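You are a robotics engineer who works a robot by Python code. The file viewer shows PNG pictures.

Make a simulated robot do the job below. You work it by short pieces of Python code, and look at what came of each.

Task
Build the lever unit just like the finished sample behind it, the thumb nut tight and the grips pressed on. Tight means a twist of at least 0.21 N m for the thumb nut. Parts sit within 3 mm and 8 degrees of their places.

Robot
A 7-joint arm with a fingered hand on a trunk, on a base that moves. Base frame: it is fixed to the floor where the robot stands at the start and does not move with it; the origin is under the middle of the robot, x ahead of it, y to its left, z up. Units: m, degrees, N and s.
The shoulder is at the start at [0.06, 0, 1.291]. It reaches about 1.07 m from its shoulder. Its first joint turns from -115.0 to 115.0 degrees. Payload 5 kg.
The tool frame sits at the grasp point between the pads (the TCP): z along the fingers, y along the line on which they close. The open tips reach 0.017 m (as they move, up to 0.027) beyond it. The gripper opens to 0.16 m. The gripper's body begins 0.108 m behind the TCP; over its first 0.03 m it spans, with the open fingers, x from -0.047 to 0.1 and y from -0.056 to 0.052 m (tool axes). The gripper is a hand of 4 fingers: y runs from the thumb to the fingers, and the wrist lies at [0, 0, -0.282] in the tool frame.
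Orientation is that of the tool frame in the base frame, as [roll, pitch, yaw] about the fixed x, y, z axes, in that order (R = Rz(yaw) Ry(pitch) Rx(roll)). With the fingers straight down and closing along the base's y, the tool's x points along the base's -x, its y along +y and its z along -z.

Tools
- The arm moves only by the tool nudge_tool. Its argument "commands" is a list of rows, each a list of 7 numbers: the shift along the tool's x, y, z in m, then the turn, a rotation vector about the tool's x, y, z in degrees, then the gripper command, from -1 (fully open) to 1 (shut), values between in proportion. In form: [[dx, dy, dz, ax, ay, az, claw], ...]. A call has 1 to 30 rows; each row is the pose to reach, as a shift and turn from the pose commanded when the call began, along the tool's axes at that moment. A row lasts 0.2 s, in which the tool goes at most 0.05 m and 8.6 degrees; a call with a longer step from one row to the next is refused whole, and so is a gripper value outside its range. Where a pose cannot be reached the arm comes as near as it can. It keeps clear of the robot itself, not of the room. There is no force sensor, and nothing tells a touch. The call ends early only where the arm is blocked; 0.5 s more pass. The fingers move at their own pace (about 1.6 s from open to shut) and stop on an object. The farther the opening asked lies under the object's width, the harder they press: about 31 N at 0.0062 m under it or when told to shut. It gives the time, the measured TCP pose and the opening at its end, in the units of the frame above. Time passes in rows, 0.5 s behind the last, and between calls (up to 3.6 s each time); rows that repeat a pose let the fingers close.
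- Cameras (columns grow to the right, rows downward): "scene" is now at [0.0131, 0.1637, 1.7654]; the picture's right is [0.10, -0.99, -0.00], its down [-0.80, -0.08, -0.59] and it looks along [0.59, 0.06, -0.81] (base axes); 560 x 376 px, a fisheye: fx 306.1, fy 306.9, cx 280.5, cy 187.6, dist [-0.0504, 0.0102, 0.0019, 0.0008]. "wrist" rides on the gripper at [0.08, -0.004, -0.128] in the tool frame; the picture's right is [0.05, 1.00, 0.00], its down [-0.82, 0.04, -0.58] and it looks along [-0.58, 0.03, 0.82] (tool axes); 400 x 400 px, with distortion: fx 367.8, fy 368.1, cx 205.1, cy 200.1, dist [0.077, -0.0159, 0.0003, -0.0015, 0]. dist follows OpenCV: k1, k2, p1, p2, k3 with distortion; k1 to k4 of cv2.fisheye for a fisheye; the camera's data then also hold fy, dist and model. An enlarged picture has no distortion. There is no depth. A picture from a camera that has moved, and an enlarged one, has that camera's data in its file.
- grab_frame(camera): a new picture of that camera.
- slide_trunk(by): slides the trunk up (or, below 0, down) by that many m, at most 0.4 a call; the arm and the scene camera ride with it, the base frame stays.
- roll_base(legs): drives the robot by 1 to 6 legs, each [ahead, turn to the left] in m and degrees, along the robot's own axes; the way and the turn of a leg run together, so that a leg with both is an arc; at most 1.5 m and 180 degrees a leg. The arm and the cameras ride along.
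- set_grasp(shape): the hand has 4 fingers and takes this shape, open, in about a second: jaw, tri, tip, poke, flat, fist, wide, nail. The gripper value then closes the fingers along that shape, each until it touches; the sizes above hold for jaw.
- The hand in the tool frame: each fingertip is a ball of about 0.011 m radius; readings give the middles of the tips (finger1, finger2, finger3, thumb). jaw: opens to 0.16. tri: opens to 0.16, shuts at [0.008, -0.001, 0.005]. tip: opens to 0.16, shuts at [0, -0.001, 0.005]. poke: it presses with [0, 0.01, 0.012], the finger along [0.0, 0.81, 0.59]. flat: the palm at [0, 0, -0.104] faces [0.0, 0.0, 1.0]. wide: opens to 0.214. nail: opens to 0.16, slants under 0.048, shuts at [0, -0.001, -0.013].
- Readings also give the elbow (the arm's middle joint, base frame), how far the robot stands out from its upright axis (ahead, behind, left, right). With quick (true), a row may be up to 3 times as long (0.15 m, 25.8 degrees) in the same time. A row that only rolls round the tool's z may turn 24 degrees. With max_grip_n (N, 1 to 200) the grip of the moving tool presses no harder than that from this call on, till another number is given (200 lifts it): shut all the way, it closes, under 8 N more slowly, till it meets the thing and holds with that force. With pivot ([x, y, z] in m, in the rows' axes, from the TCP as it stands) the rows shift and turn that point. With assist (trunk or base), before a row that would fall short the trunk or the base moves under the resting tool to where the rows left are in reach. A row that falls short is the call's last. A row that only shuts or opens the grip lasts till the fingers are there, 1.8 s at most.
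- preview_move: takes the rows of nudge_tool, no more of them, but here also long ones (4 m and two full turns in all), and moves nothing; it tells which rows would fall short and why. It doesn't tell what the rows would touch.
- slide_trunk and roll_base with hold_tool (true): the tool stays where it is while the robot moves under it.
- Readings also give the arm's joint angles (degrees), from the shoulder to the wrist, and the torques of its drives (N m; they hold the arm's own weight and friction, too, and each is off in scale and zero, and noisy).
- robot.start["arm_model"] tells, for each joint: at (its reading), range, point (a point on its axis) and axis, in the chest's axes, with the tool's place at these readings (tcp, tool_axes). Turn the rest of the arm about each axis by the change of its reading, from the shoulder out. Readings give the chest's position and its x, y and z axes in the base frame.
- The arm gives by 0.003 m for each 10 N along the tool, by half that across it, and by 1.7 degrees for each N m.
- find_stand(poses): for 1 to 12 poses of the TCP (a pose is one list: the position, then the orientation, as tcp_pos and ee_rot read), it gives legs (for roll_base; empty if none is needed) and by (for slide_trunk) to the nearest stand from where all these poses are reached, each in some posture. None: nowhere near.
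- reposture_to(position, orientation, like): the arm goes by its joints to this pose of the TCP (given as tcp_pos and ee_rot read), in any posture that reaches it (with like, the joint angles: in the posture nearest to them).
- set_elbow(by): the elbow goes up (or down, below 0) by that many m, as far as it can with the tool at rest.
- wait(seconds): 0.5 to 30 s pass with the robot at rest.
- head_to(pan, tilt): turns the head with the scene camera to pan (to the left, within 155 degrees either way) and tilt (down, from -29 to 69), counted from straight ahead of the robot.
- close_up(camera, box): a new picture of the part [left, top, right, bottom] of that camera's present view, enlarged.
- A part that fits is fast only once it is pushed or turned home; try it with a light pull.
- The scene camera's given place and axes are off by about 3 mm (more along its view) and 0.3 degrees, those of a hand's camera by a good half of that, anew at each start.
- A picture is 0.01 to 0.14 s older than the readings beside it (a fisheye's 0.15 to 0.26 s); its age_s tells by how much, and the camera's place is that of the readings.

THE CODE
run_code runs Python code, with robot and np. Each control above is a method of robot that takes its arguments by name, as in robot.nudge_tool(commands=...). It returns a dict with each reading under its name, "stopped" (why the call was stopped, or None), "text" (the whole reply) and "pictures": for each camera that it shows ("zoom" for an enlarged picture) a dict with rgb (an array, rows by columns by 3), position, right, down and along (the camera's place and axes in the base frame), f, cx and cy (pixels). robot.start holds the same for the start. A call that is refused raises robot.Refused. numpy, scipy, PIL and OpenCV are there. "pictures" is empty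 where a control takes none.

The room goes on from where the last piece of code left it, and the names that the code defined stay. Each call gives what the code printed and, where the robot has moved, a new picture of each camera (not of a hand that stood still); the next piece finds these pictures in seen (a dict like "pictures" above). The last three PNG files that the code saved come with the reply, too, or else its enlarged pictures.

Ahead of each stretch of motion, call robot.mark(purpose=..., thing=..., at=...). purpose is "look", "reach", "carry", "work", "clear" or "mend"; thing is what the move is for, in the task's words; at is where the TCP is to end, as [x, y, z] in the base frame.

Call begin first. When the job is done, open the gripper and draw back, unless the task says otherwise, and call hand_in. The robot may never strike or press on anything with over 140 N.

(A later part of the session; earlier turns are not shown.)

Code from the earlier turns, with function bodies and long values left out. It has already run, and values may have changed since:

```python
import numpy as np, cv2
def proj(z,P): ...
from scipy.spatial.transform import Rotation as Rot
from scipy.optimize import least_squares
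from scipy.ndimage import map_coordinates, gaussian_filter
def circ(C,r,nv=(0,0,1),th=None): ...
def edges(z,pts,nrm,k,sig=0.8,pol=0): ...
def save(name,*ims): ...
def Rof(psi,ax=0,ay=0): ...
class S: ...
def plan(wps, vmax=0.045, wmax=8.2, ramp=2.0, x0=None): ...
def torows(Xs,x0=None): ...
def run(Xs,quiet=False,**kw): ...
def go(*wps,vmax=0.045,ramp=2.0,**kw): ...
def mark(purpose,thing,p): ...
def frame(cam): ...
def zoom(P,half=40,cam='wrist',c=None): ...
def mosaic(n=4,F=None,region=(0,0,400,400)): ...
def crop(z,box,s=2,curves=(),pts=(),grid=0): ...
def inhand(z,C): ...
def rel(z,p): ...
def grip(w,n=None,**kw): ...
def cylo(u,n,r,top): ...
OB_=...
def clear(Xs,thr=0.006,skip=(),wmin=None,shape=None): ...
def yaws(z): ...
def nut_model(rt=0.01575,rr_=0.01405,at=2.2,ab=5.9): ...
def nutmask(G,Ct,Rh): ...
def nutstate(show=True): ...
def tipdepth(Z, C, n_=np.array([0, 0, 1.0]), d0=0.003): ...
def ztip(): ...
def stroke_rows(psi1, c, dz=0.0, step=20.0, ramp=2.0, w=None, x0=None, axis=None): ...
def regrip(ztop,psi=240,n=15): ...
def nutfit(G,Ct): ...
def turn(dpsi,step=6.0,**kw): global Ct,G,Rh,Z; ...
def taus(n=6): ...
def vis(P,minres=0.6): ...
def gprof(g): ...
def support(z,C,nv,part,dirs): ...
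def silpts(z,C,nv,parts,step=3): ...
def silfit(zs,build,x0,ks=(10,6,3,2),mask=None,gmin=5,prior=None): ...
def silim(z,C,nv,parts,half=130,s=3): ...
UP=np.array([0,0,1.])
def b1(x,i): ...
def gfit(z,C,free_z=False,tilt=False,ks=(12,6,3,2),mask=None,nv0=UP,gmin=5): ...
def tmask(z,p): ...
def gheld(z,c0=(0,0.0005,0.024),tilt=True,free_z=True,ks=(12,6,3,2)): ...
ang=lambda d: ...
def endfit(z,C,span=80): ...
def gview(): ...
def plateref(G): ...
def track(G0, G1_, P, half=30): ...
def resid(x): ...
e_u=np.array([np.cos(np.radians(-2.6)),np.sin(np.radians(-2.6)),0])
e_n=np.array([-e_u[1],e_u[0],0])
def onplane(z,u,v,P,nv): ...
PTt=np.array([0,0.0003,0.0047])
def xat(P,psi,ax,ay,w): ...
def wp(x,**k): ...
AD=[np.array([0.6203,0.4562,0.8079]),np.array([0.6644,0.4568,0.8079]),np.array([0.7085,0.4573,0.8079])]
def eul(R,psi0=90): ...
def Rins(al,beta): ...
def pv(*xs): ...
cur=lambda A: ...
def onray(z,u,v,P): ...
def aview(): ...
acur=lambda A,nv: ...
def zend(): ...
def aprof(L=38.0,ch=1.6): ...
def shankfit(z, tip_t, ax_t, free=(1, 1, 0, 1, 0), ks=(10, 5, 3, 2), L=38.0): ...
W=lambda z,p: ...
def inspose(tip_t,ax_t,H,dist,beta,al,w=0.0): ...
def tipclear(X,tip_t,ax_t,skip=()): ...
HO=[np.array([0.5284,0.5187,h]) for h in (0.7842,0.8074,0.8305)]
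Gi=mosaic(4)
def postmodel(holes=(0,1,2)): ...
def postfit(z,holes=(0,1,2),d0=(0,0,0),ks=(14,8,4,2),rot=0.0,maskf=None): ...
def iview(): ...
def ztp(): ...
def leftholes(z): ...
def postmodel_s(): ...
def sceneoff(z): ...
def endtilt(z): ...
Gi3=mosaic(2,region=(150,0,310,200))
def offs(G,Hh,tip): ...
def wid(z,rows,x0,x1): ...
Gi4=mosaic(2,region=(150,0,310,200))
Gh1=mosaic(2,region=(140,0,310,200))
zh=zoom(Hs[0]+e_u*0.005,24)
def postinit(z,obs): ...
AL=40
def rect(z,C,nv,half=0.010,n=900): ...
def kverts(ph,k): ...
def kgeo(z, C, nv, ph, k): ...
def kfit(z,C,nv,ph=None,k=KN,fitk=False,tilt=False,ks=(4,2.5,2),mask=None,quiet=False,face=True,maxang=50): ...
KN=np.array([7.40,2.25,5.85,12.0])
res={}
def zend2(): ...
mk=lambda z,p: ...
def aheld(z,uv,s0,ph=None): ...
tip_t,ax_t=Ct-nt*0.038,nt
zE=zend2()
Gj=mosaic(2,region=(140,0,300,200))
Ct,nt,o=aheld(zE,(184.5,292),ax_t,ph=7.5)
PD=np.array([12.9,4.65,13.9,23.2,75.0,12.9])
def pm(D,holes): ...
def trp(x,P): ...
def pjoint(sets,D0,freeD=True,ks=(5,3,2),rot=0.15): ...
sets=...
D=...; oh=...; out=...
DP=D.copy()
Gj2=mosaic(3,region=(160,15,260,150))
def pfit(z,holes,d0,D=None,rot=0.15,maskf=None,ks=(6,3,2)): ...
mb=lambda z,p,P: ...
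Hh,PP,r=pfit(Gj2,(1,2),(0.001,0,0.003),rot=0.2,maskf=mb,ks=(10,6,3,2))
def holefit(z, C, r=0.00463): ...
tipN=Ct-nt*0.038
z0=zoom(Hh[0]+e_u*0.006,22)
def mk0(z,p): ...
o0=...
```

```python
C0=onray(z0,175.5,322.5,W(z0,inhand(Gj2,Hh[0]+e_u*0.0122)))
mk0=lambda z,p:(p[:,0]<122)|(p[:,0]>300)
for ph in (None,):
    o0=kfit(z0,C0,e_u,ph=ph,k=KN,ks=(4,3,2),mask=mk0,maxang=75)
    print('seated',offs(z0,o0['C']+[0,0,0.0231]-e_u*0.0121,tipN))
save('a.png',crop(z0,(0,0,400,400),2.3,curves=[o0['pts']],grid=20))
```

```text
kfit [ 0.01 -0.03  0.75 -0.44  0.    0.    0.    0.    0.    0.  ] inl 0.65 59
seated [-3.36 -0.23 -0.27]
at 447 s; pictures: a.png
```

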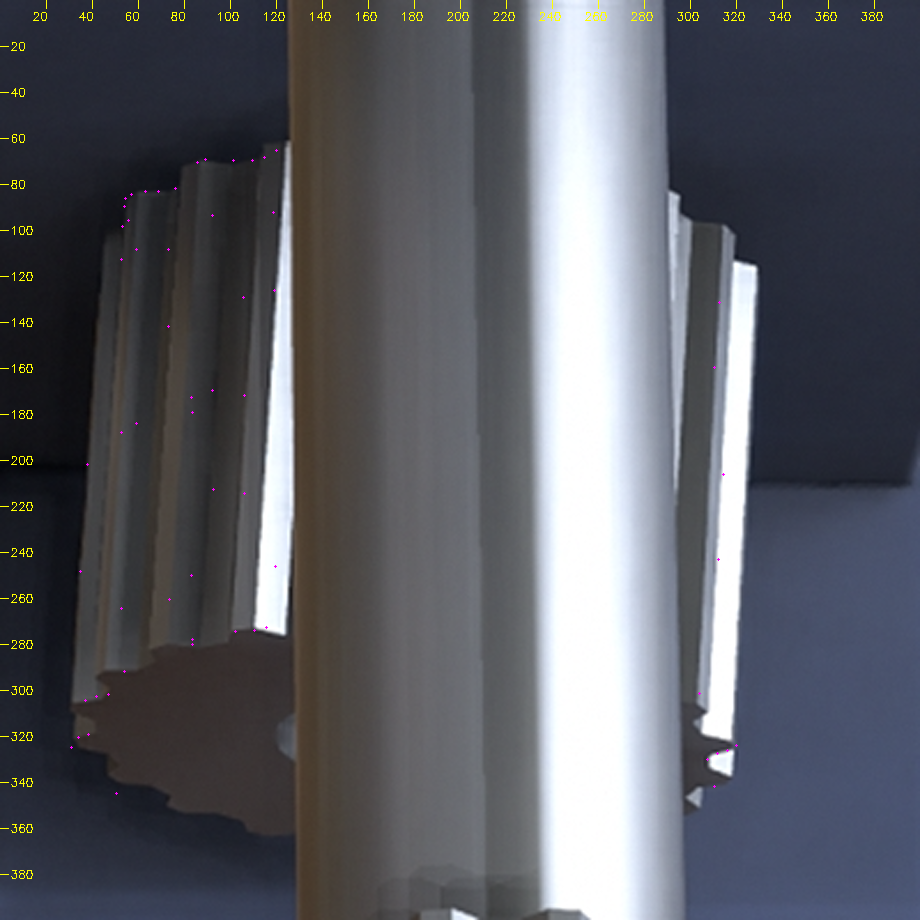

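```python
best=[]
for ph in np.arange(-9,9,2.):
    o0=kfit(z0,C0,e_u,ph=ph,k=KN,ks=(5,3,2,2),mask=mk0,maxang=75,tilt=True,quiet=True); best.append((len(o0['pts']),ph,o0))
best.sort(key=lambda b:-b[0])
for n_,ph,o0 in best[:4]: print(n_,round(o0['ph'],1),o0['nv'].round(3),offs(z0,o0['C']-o0['nv']*0.012+[0,0,0.0231],tipN))
o0=best[0][2]
save('a.png',crop(z0,(0,0,400,400),2.3,curves=[o0['pts']],grid=20))
```

```text
66 4.2 [ 0.998 -0.067 -0.001] [-3.11 -0.01  0.05]
65 3.6 [ 0.996 -0.074 -0.043] [-3.34  0.13  0.07]
62 1.4 [ 0.997 -0.06  -0.042] [-3.58  0.07 -0.45]
57 8.1 [ 0.998 -0.057 -0.002] [-2.64 -0.14  1.26]
at 447 s; pictures: a.png
```

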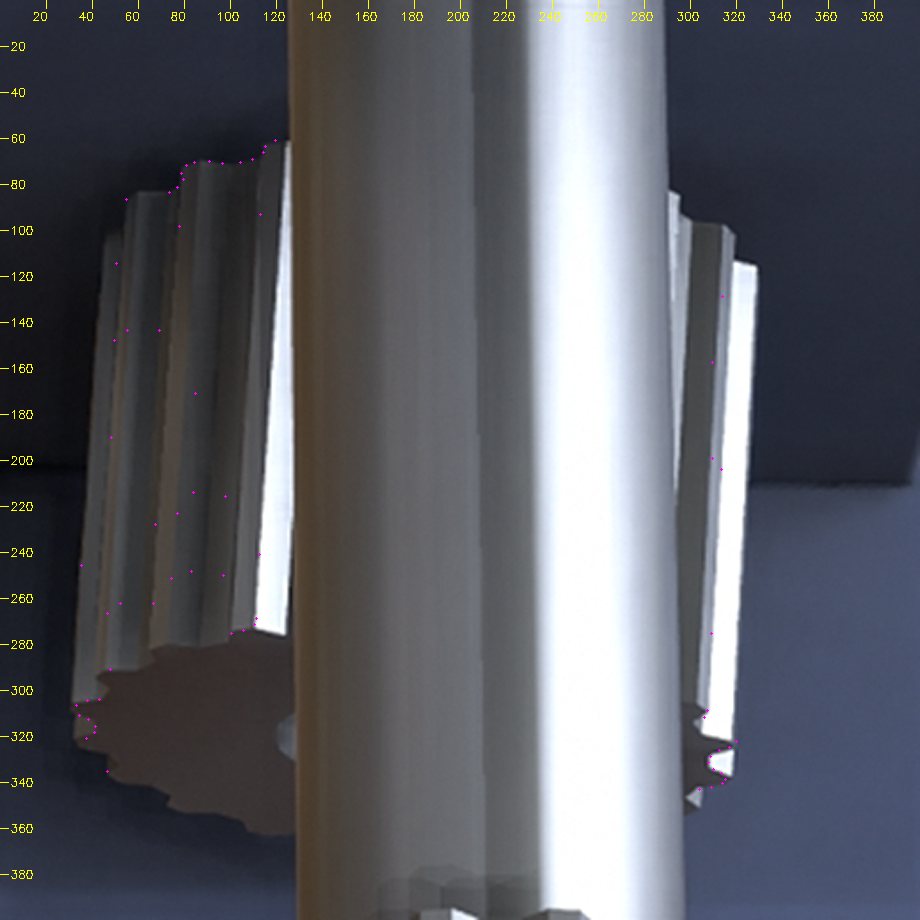

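```python
go(dict(d=e_n*0.0008+[0,0,0.0007]-e_u*0.0032,v=0.002))
def aim(ih,guess,tip,top_hole=True):
    G=mosaic(3,region=(160,15,260,150)); Hh,PP,r=pfit(G,tuple(range(ih,3)),guess,rot=0.1,maskf=lambda z,p,P:(P[:,2]>0.778),ks=(12,6,3,2))
    print('face',offs(G,Hh[ih],tip))
    for j in range(2,ih-1,-1): print('radius',j,offs(G,holefit(G,Hh[j])-[0,0,0.023*(j-ih)],tip))
    return G,Hh
Gj3,Hh=aim(1,(0.0003,0.0002,0.002),tipN)
zT=zoom(Hh[1]+e_u*0.003,20)
cv=[circ(W(zT,inhand(Gj3,Hh[1])),0.00463,e_u),circ(W(zT,tipN+nt*0.0013),0.004,zT['Rt']@nt)]
save('a.png',crop(zT,(0,0,400,400),2.3,curves=cv,grid=20),crop(Gj3,(0,0,3000,3000),0.9))
```

```text
t 447.5 stop None cmd [ 0.5677  0.5171  0.8119 87.3069 -3.6001 49.8989  0.    ] 
  cam-cmd mm [ 1.2  1.3 -0.2] read-cmd [ 1.3 -0.4 -1.1] deg [-0.05 -0.34  0.25] w 0.0104 tips [0.0005, 0.0152, 0.0066] [0.0, -0.018, 0.004] 
  q [49.9, 62.4, 6.6, 77.6, -0.8, 95.4, -91.0] tau [0.02, -46.2, 1.22, -6.71, 0.65, 1.47, 0.1]
mosaic 883 1028 2636 2.6 s
pfit [ 0.46  0.44  2.33 -0.02 -0.02  0.  ] med 0.21 155
face [-0.68 -0.63  0.37]
radius 2 [ 0.87 -0.85  2.63]
radius 1 [ 0.04 -0.65  1.58]
at 448 s; pictures: scene, wrist, a.png
```

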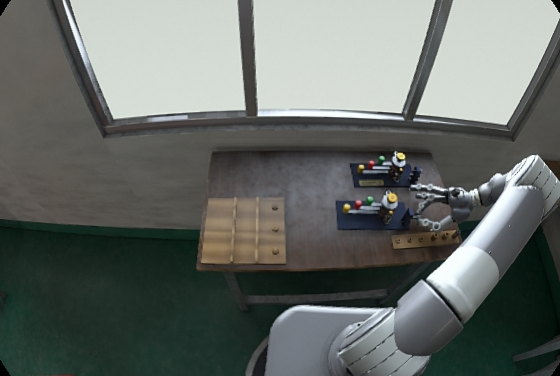

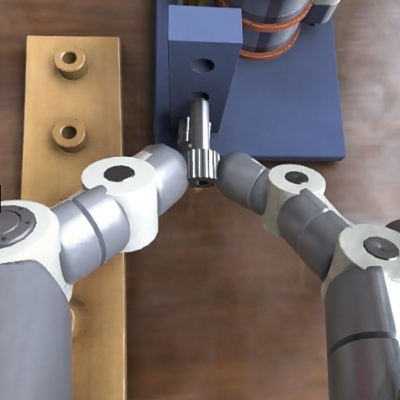

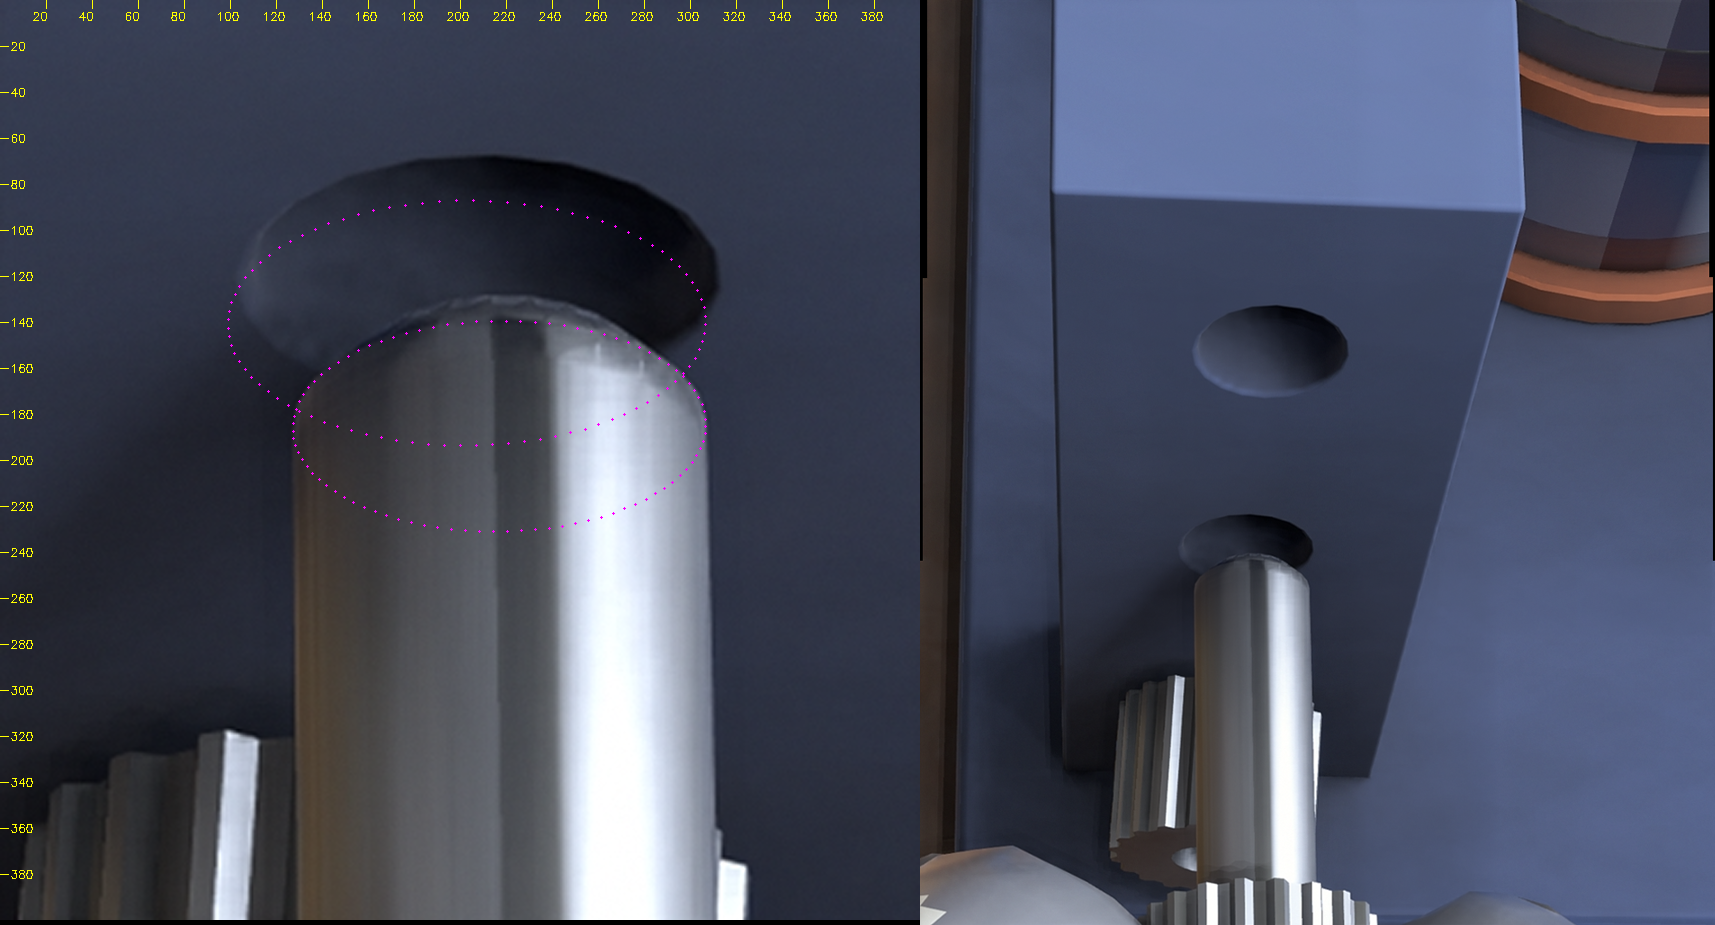

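```python
def aim2(G,obs,ih,tip,Hg):
    out={}
    for j,uv in obs.items():
        C=holefit(G,onray(G,*uv,Hg[j])); C=holefit(G,C); out[j]=C; print('radius',j,offs(G,C-[0,0,0.023*(j-ih)],tip))
    if len(out)==2:
        d1,d2=out[1]-G['position'],out[2]-G['position']; A_=np.array([[d1@e_u,-d2@e_u],[d1[2],-d2[2]]]); s=np.linalg.solve(A_,[0,-0.023]); print('pitch',offs(G,G['position']+d1*s[0]+[0,0,0.023*(ih-1)],tip))
    return out
oo=aim2(Gj3,{1:(362.5,609),2:(390,390)},1,tipN,Hh)
d0=oo[2]-(HO[0]*[1,1,0]+[0,0,0.770+(DP[2]+46)*1e-3])
Hh,PP,r=pfit(Gj3,(1,2),d0,rot=0.1,maskf=mb,ks=(4,3,2)); print(offs(Gj3,Hh[1],tipN))
print(offs(zT,onray(zT,208.5,120,W(zT,inhand(Gj3,Hh[1]))),tipN))
```

```text
radius 1 [-1.62 -0.42  0.44]
radius 2 [-1.46 -0.43  0.57]
pitch [-2.   -0.37 -0.23]
pfit [-0.45  0.71  2.37  0.02  0.09 -0.  ] med 0.32 307
[-1.6 -0.4  0.4]
[-1.7  -0.36  0.46]
at 448 s; pictures: none, as the robot has not moved
```

```python
go(dict(d=-e_n*0.0003+[0,0,0.0004],v=0.002,r=0),dict(d=-e_u*0.0043,v=0.0015))
zT=zoom(W(pose_:=frame('wrist'),tipN),20)
zE=zend2()
save('a.png',crop(zT,(0,0,400,400),2.3,grid=20),crop(zE,(0,0,400,400),2.3,grid=20))
```

```text
t 448.8 stop None cmd [ 0.5634  0.517   0.8123 87.3069 -3.6001 49.8989  0.    ] 
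  cam-cmd mm [-0.1 -0.3  0. ] read-cmd [ 0.4 -2.4 -3. ] deg [-0.06 -0.2   0.22] w 0.0104 tips [0.0005, 0.0152, 0.0066] [0.0, -0.018, 0.004] 
  q [49.8, 61.9, 6.7, 78.7, -0.3, 94.6, -90.8] tau [0.43, -47.27, 1.29, -5.88, 0.62, 1.44, 0.05]
at 449 s; pictures: scene, wrist, a.png
```

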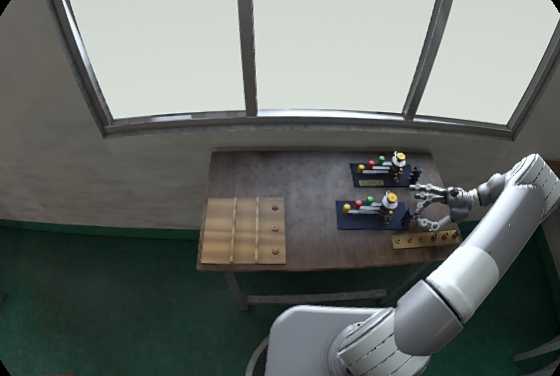

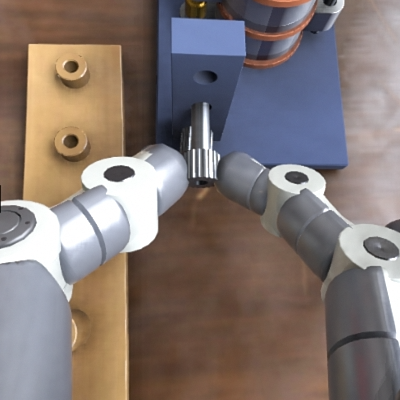

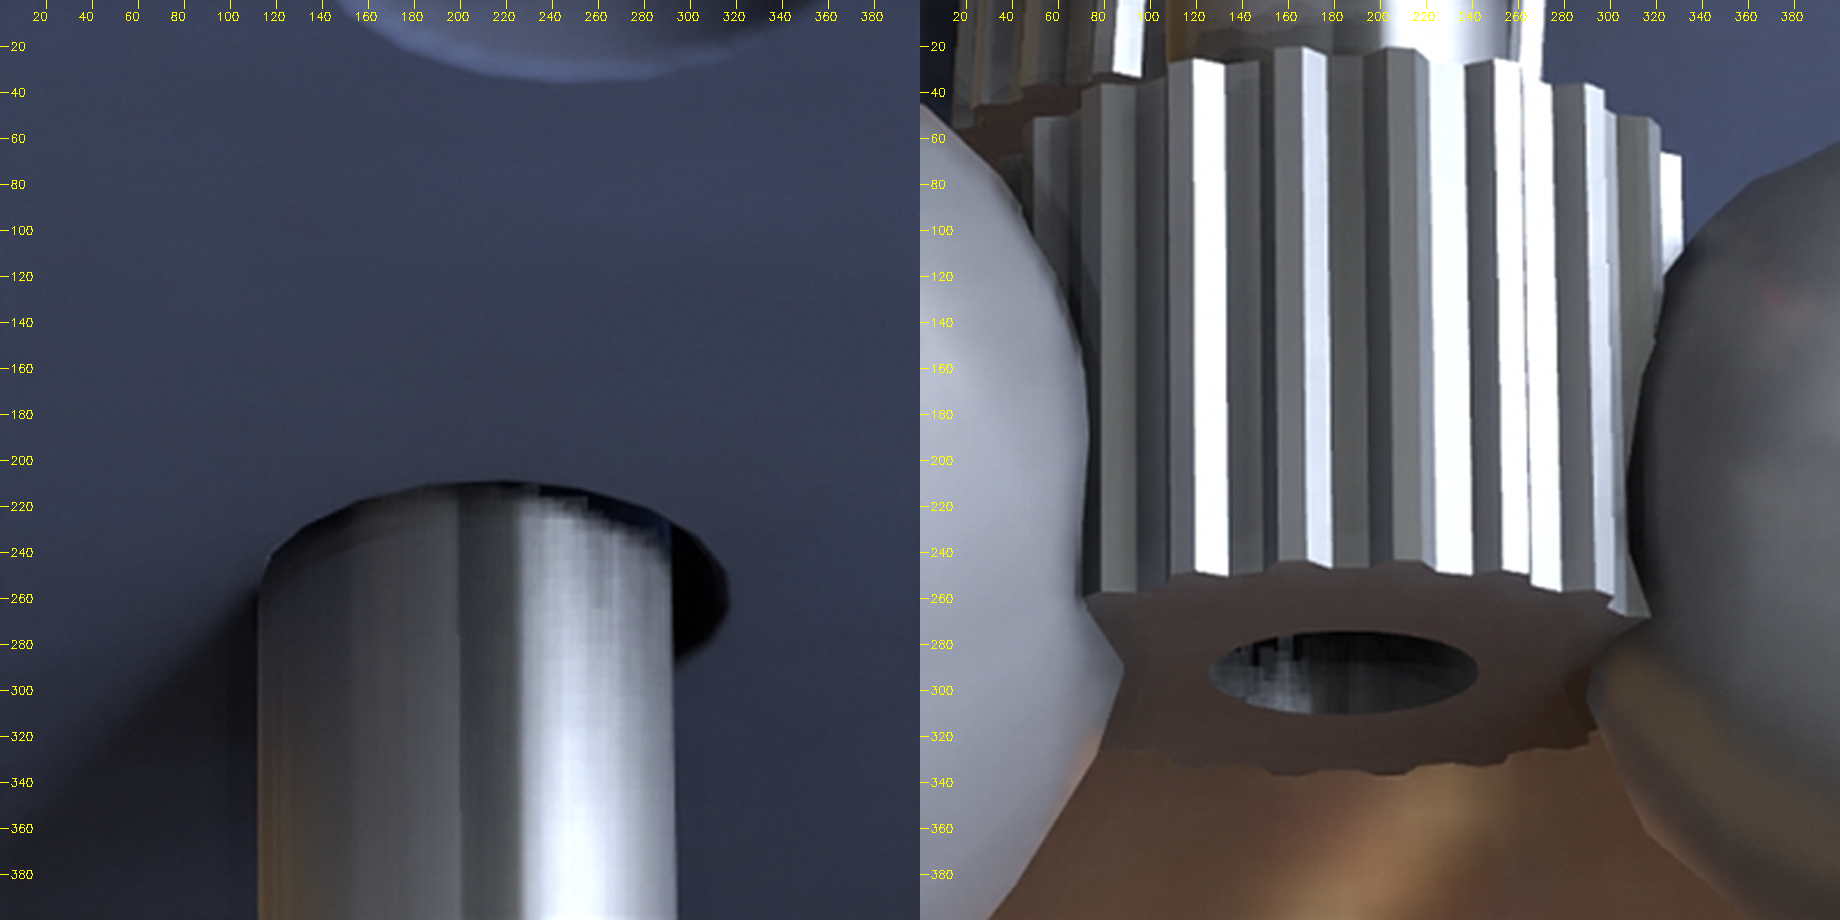

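```python
r=go(dict(d=e_n*0.0003-e_u*0.0175,v=0.004)); print(r['fingertips'])
z=iview()
mark('clear','adjuster',S.x[:3]+e_u*0.02)
grip(0.026); S.sq=0
z2=iview()
OB_['adj1']=('b',(HO[0]+e_u*0.009)[:2],(0.009,0.008),0.816,-2.6)
save('a.png',crop(z,(0,0,400,400),2.3,grid=20),crop(z2,(0,0,400,400),2.3,grid=20))
```

```text
t 450.6 stop None cmd [ 0.5459  0.5181  0.8123 87.3069 -3.6001 49.8989  0.    ] 
  cam-cmd mm [-0.2  0.7  0.6] read-cmd [ 1.6 -0.3 -1.4] deg [-0.09 -0.28  0.31] w 0.0104 tips [0.0005, 0.0152, 0.0066] [0.0, -0.018, 0.004] 
  q [49.1, 60.4, 7.1, 82.1, 1.5, 91.8, -89.9] tau [0.28, -46.63, 1.02, -6.16, 0.67, 1.46, 0.0]
[[0.0303, 0.0976, 0.0042], [0.0005, 0.0152, 0.0066], [-0.0299, 0.0971, 0.004], [0.0, -0.018, 0.004]]
t 452.0 stop None cmd [ 0.5459  0.5181  0.8123 87.3069 -3.6001 49.8989  0.026 ] 
  cam-cmd mm [-0.1  0.7  0.7] read-cmd [ 1.7 -0.3 -1.3] deg [-0.08 -0.26  0.3 ] w 0.0248 tips [-0.0003, 0.0223, 0.0074] [0.0004, -0.0263, 0.0036] 
  q [49.1, 60.4, 7.1, 82.0, 1.5, 91.9, -89.9] tau [0.1, -45.57, 1.07, -6.15, 0.61, 1.45, 0.06]
at 452 s; pictures: scene, wrist, a.png
```

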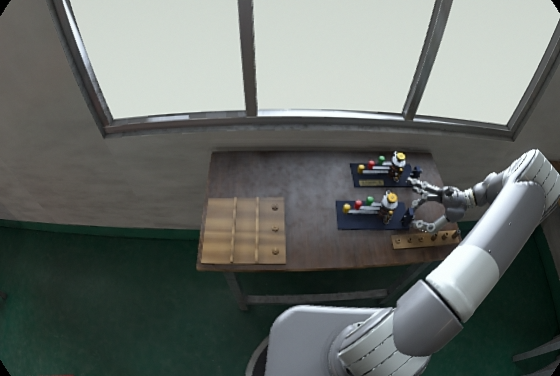

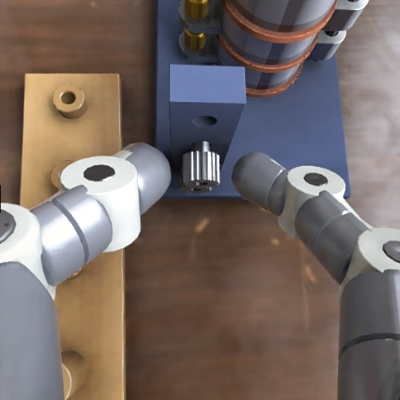

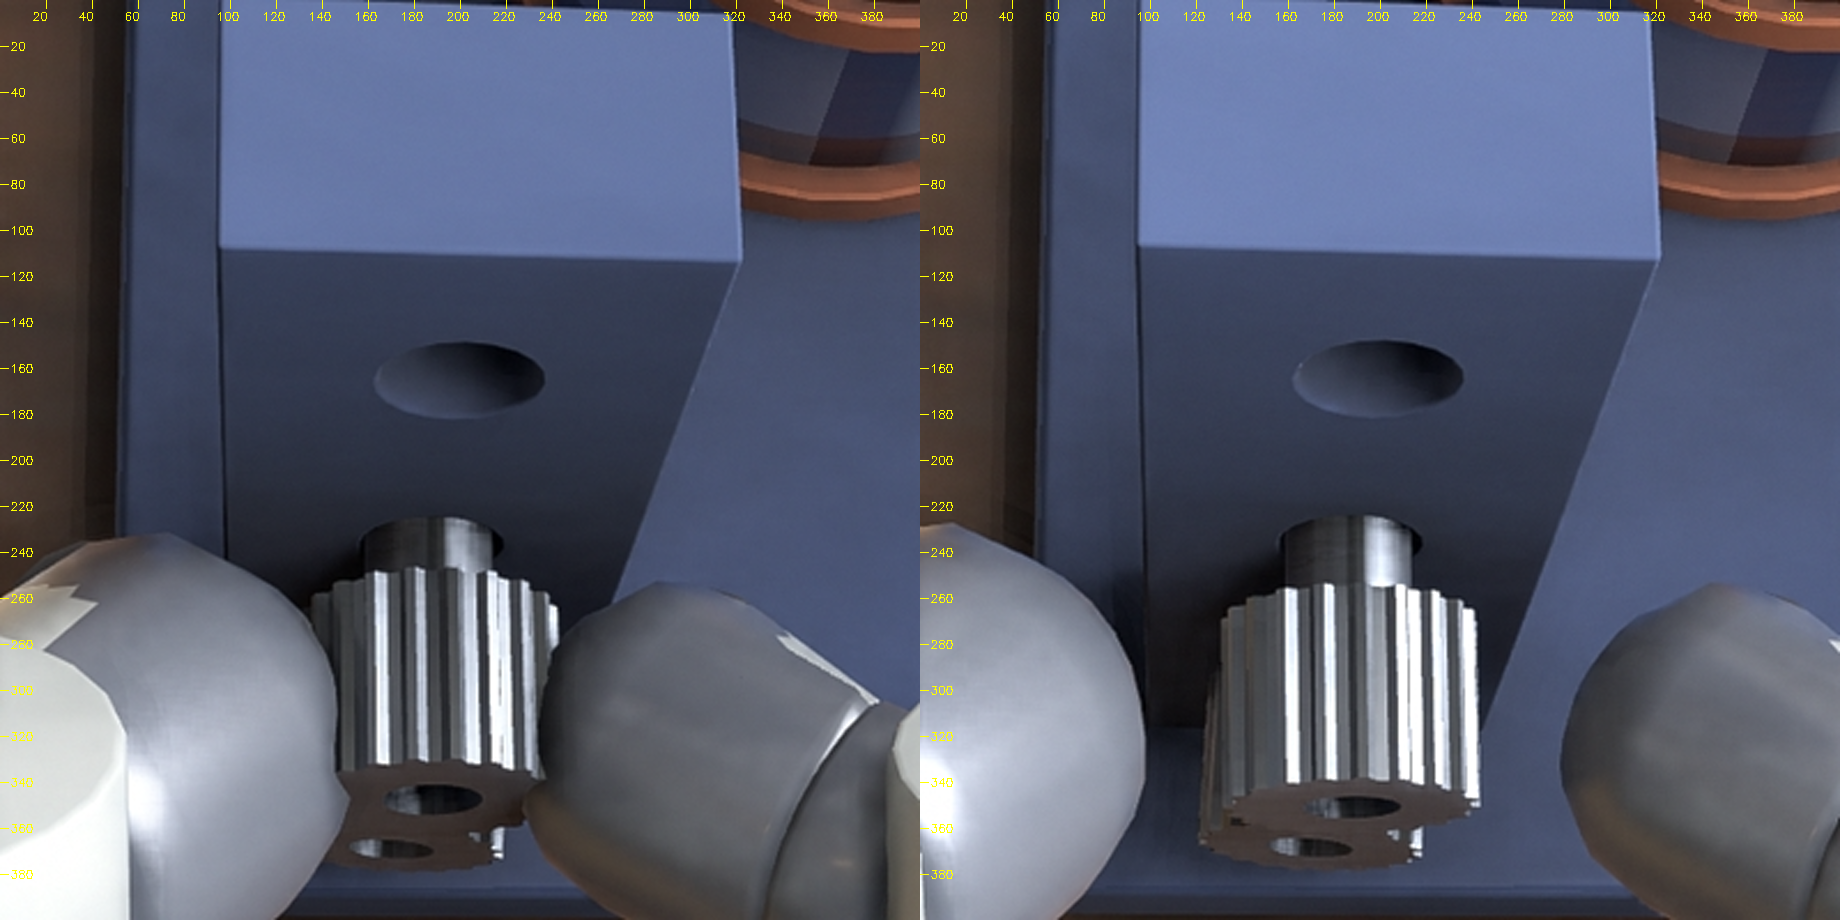

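```python
hov=xat(AD[2]+[-0.0005,-0.0003,0.018],86,-3.6,-AL,0.028)
X=plan([dict(d=e_u*0.024+[0,0,0.008],r=0.008,v=0.015),dict(u=0.63,n=0.495,z=0.858,psi=87,ay=10,w=0.028,r=0.03),dict(u=0.697,n=0.46,z=0.846,psi=86,ay=-36,r=0.015),wp(hov)])
clear(X,0.012); print(len(X))
mark('reach','adjuster',AD[2])
run(X)
zk2=zoom(AD[2]-[0,0,0.006],26)
save('a.png',crop(zk2,(0,0,400,400),2.2,curves=cur(AD[2]),grid=20))
```

```text
clear: {'post': (np.float64(5.9), 't0', 0.0), 'adj0': (np.float64(10.7), 't0', 0.0), 'adj1': (np.float64(2.5), 't0', 0.0), 'a3': (np.float64(9.7), 't0', 14.0)} rows 15
15
t 455.5 stop None cmd [  0.705    0.4566   0.8295  86.      -3.6    -40.       0.028 ] 
  cam-cmd mm [-1.1 -0.2 -0.4] read-cmd [ 0.2 -1.4 -1.5] deg [ 0.07  0.02 -0.03] w 0.0257 tips [-0.0007, 0.0232, 0.0068] [0.0004, -0.0263, 0.0036] 
  q [-13.8, 52.3, -48.6, 122.8, 0.4, -1.9, -18.0] tau [-0.01, -31.86, -7.5, -3.75, 0.16, -0.55, 0.19]
at 455 s; pictures: scene, wrist, a.png
```

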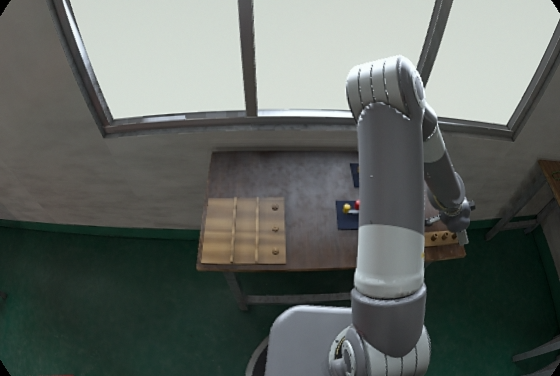

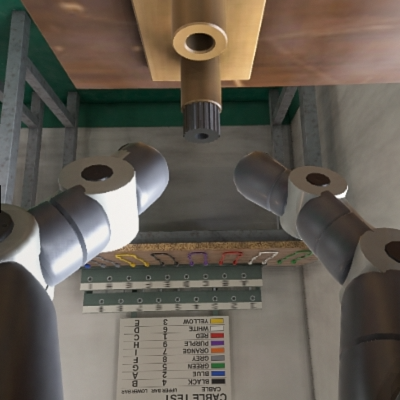

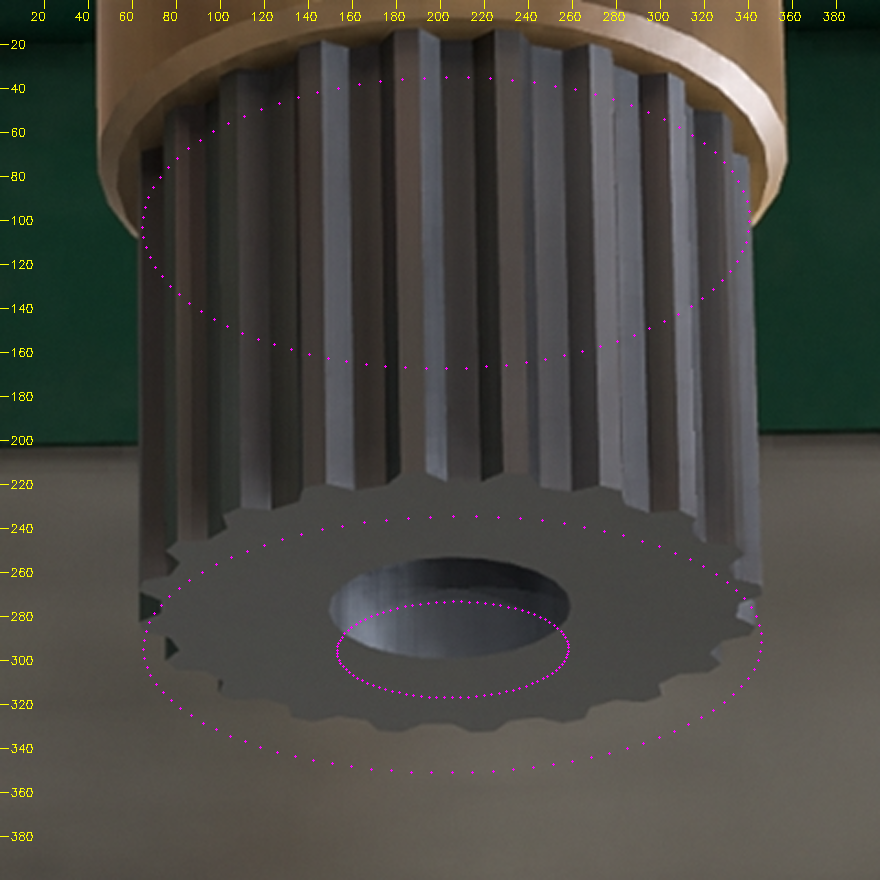

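```python
o2=kfit(zk2,onray(zk2,204.5,276,AD[2]-[0.001,0,0]),UP,k=KN,ks=(5,3,2,2))
dv=o2['C']-zk2['position']; dv/=np.linalg.norm(dv)
Ar=rel(zk2,o2['C']+dv*0.0005); print(Ar)
pk=xat(Ar+[0,0.0003,-0.0030+0.0007],86,-3.6,-AL,0.026)
go(wp(pk,v=0.012))
s_t=Rof(*pk[3:6]).T@UP
def bore(z,box=(110,240,280,360)):
    # centre of the bore on the end face: template-free ellipse search
    g=gaussian_filter(z['rgb'].astype(float),(1,1,0)); gm=np.sqrt(sum(np.gradient(g[...,c])[0]**2+np.gradient(g[...,c])[1]**2 for c in range(3))); gm=np.minimum(gm,6)
    th=np.linspace(0,2*np.pi,80,endpoint=False); best=(0,)
    for b in (16,17.5,19):
        for u in np.arange(box[0]+55,box[2]-55,1.):
            for v in np.arange(box[1]+20,box[3]-20,1.):
                sc=gm[np.round(v+b*np.sin(th)).astype(int),np.round(u+58.7*np.cos(th)).astype(int)].mean()
                if sc>best[0]: best=(sc,u,v)
    return best[1:]
z=zend2(); uv=bore(z); print(uv)
o=kfit(z,onray(z,*uv,W(z,PTt+s_t*0.003)),UP,k=KN,ks=(4,2.5,2)); e=o['C']-W(z,PTt+s_t*0.003); print((e*1e3).round(2))
save('a.png',crop(z,(0,0,400,400),2.2,curves=[o['pts']],grid=20))
```

```text
kfit [ 0.03 -0.01 -0.87  6.08  0.    0.    0.    0.    0.    0.  ] inl 0.96 284
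[0.7074 0.4573 0.8076]
t 456.5 stop None cmd [  0.7044   0.4572   0.8089  86.      -3.6    -40.       0.026 ] 
  cam-cmd mm [-0.2  1.2 -1.6] read-cmd [ 0.5 -0.5 -1.1] deg [-0.07 -0.08  0.01] w 0.0253 tips [-0.0007, 0.0232, 0.0068] [0.0004, -0.0263, 0.0036] 
  q [-13.2, 55.4, -47.2, 121.9, 1.9, -3.6, -16.5] tau [0.57, -33.85, -7.2, -3.15, 0.09, -0.48, 0.18]
(np.float64(173.0), np.float64(309.0))
kfit [-0.01 -0.01 -0.29  6.43  0.    0.    0.    0.    0.    0.  ] inl 0.97 268
[-0.12 -0.79  0.6 ]
at 457 s; pictures: scene, wrist, a.png
```

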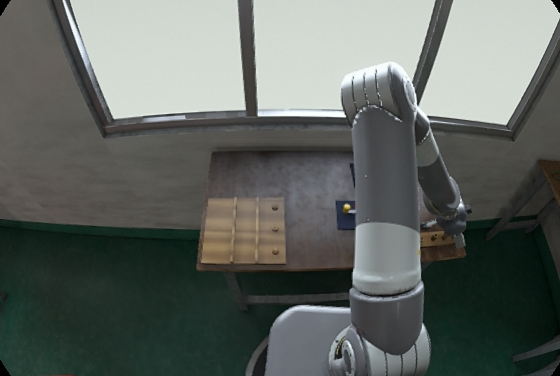

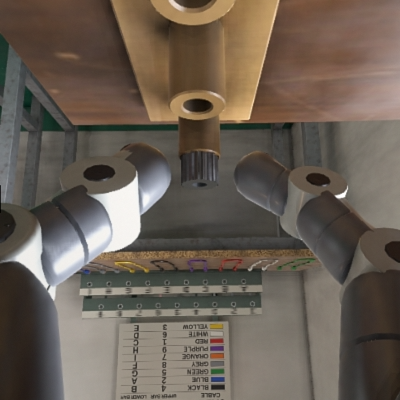

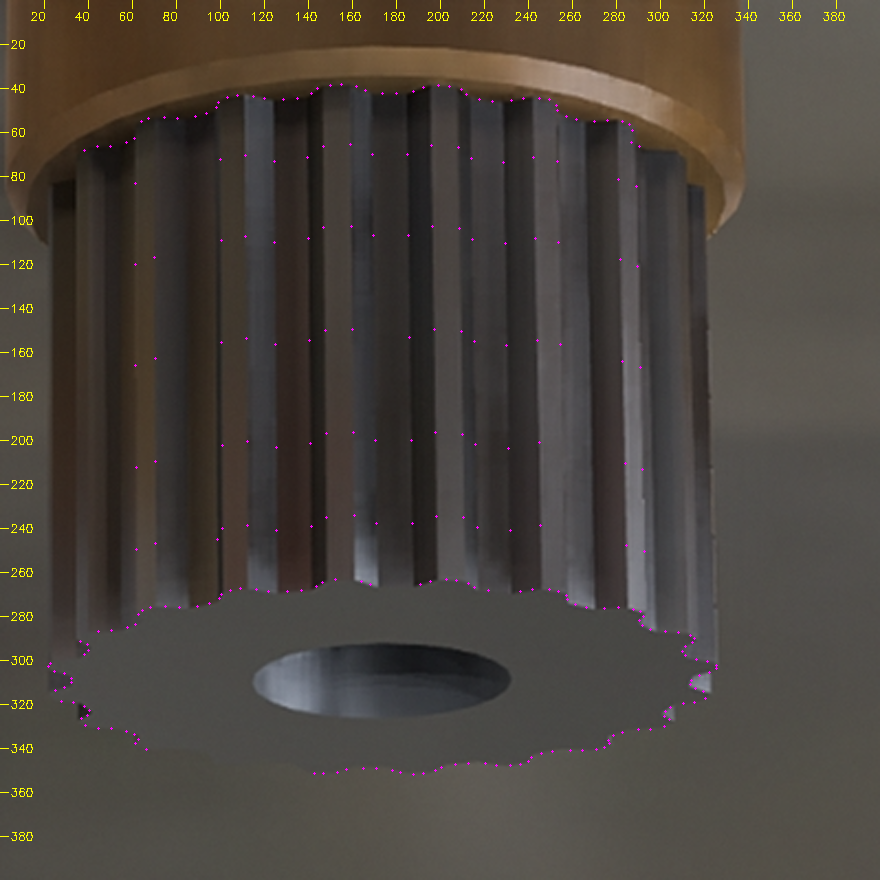

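```python
x=S.x.copy(); x[:3]+=[0.0002,-0.0006,0.0005]; x[6]=0.021; x2=x.copy(); x2[6]=0
r=run([x,x2],max_grip_n=16); print(r['fingertips']); S.sq=1
z=zend2(); uv=bore(z); Ct,nt,o=aheld(z,uv,s_t)
ok=0.009<r['width']<0.016 and np.linalg.norm(Ct-(PTt+s_t*0.003))<0.002
print(ok)
if ok:
    mark('carry','adjuster',HO[2]+e_u*0.015)
    OB_['a3']=cylo(*AD[2][:2],0.009,0.796)
    tip_t,ax_t=Ct-nt*0.038,nt
    pre=inspose(tip_t,ax_t,np.array([0.5283,0.5194,0.8329]),0.0045,0,AL); print(pre)
    X=plan([dict(d=[0,0,0.042],v=0.012,r=0.006),dict(u=0.68,n=0.472,z=0.875,psi=86.5,ay=-15,r=0.02),dict(u=0.59,n=0.514,z=0.852,psi=pre[3],ax=pre[4],ay=pre[5]-4,r=0.015),wp(pre,v=0.012)])
    clear(X,0.015,wmin=0.012); tipclear(X,tip_t,ax_t); print(X[:8].round(4))
save('a.png',crop(z,(0,0,400,400),2.2,curves=[o['pts']],grid=20))
```

```text
t 457.9 stop None cmd [  0.7046   0.4566   0.8094  86.      -3.6    -40.       0.    ] 
  cam-cmd mm [-0.7 -0.2 -1. ] read-cmd [ 1.7 -0.1 -1.7] deg [-0.03 -0.03 -0.06] w 0.017 tips [0.0001, 0.014, 0.0044] [-0.0007, -0.0195, 0.0028] 
  q [-12.9, 55.2, -47.2, 121.9, 1.8, -3.7, -16.6] tau [0.51, -33.11, -6.79, -2.42, 0.16, -0.18, 0.08]
[[0.0297, 0.1079, -0.0029], [0.0001, 0.014, 0.0044], [-0.0305, 0.1088, -0.0032], [-0.0007, -0.0195, 0.0028]]
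kfit [ 0.03 -0.05 -1.39  8.72  1.9   2.71  0.    0.    0.    0.  ] inl 0.97 163
top [-0.62 -0.79  1.43] axis [-0.6293  0.0205 -0.7769] vs [-0.6428  0.0481 -0.7645] tip [23.29 -1.56 30.95]
False
at 458 s; pictures: scene, wrist, a.png
```

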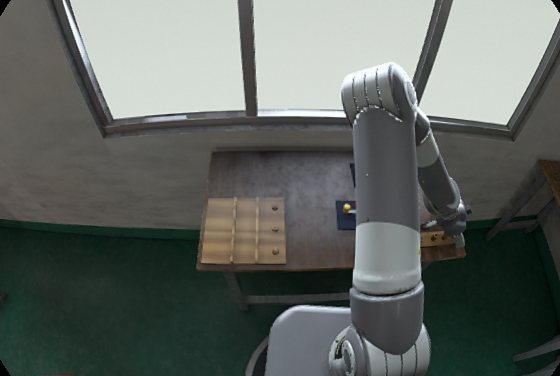

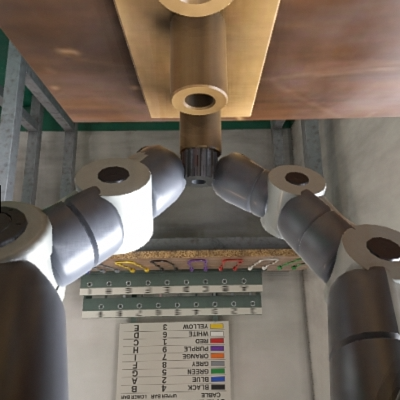

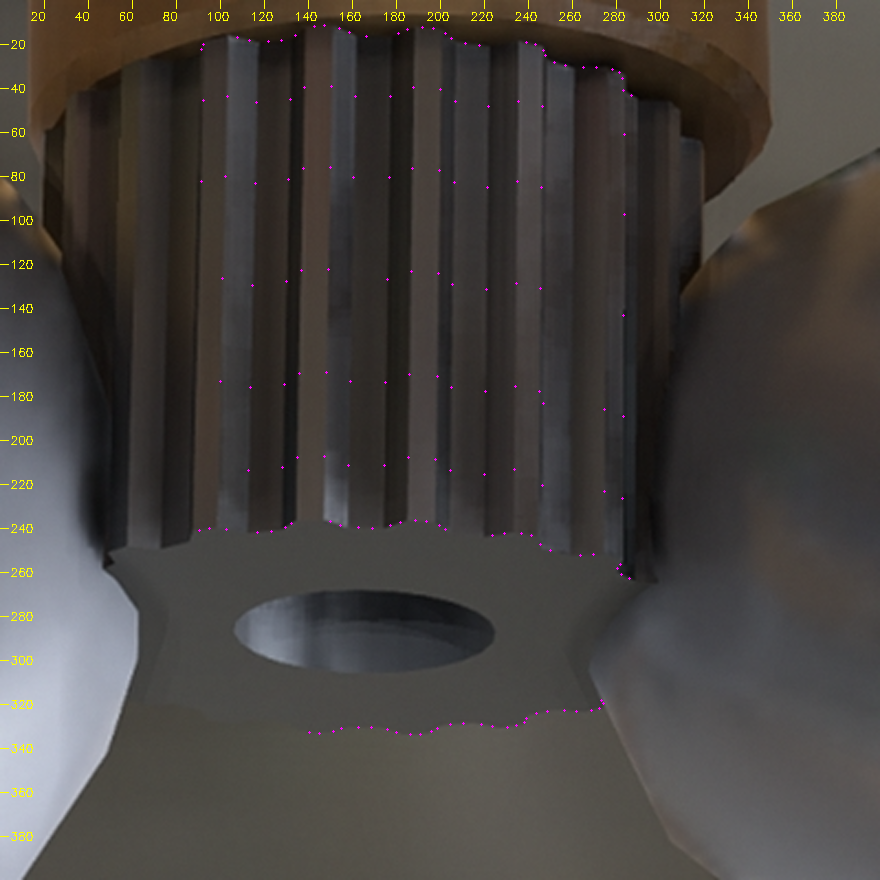

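```python
mark('carry','adjuster',HO[2]+e_u*0.015)
OB_['a3']=cylo(*AD[2][:2],0.009,0.796)
ax_t=(nt+s_t)/2; ax_t/=np.linalg.norm(ax_t); tip_t=Ct-ax_t*0.038
pre=inspose(tip_t,ax_t,np.array([0.5283,0.5194,0.8329]),0.0048,0,AL); print(pre)
X=plan([dict(d=[0,0,0.042],v=0.012,r=0.006),dict(u=0.68,n=0.472,z=0.875,psi=86.5,ay=-15,r=0.02),dict(u=0.59,n=0.514,z=0.852,psi=pre[3],ax=pre[4],ay=pre[5]-4,r=0.015),wp(pre,v=0.012)])
clear(X,0.015,wmin=0.012); tipclear(X,tip_t,ax_t); print(X[:8].round(4))
t=robot.preview_move(commands=torows(X))['text']; print(t)
if t.startswith('every row'):
    r=run(X); r0=r; print(r['fingertips'])
    zE=zend2(); Ct,nt,o=aheld(zE,bore(zE),ax_t)
    Gk=mosaic(3,region=(160,40,260,160))
    save('a.png',crop(Gk,(0,0,3000,3000),1,grid=50),crop(zE,(0,0,400,400),2,curves=[o['pts']]))
```

```text
[ 0.5718  0.5181  0.8343 88.2162 -3.6055 50.4908  0.    ]
clear: {'a3': (np.float64(1.6), 't0', 0.0), 'adj1': (np.float64(13.7), 't0', 17.0)} rows 18
part: {'table': (np.float64(0.0115), 0.0), 'rack': (np.float64(0.0055), 0.0), 'a3': (np.float64(-0.0106), 0.0), 'post': (np.float64(0.0044), 17.0), 'adj1': (np.float64(0.0129), 17.0)}
[[  0.7046   0.4566   0.8122  86.      -3.6    -40.       0.    ]
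 [  0.7046   0.4566   0.8207  86.      -3.6    -40.       0.    ]
 [  0.7046   0.4566   0.8323  86.      -3.6    -40.       0.    ]
 [  0.7046   0.4566   0.8439  86.      -3.6    -40.       0.    ]
 [  0.6995   0.4598   0.8563  86.103   -3.6    -34.8485   0.    ]
 [  0.6917   0.4647   0.8638  86.2619  -3.6    -26.9073   0.    ]
 [  0.6832   0.4697   0.8694  86.4319  -3.6001 -18.9664   0.    ]
 [  0.6735   0.4748   0.8717  86.6219  -3.6005 -11.0259   0.    ]]
every row is in reach
fingertips at the last pose, as now bent (base frame): [[0.841, -0.058, 0.863], [0.77, -0.12, 0.831], [0.864, -0.089, 0.816], [0.743, -0.14, 0.83]]
t 462.0 stop None cmd [ 0.5718  0.5181  0.8343 88.2162 -3.6055 50.4908  0.    ] 
  cam-cmd mm [ 0.8 -0.1  1.1] read-cmd [ 1.1 -0.7 -1.3] deg [-0.09  0.07  0.1 ] w 0.0159 tips [-0.0005, 0.0143, 0.004] [-0.0007, -0.0195, 0.0028] 
  q [48.5, 61.0, 4.4, 76.6, -1.4, 100.3, -93.5] tau [-0.71, -47.44, 0.73, -6.18, 0.72, 1.47, 0.01]
[[0.0299, 0.0988, 0.0032], [-0.0005, 0.0143, 0.004], [-0.0299, 0.0979, 0.0038], [-0.0007, -0.0195, 0.0028]]
kfit [ 0.48 -0.01 -0.84 -8.03  1.04  2.06  0.    0.    0.    0.  ] inl 0.99 178
top [-0.49 -1.3   2.13] axis [-0.6287  0.0135 -0.7775] vs [-0.6361  0.0343 -0.7708] tip [23.4  -1.81 31.68]
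mosaic 925 1012 2873 7.1 s
at 462 s; pictures: scene, wrist, a.png
```

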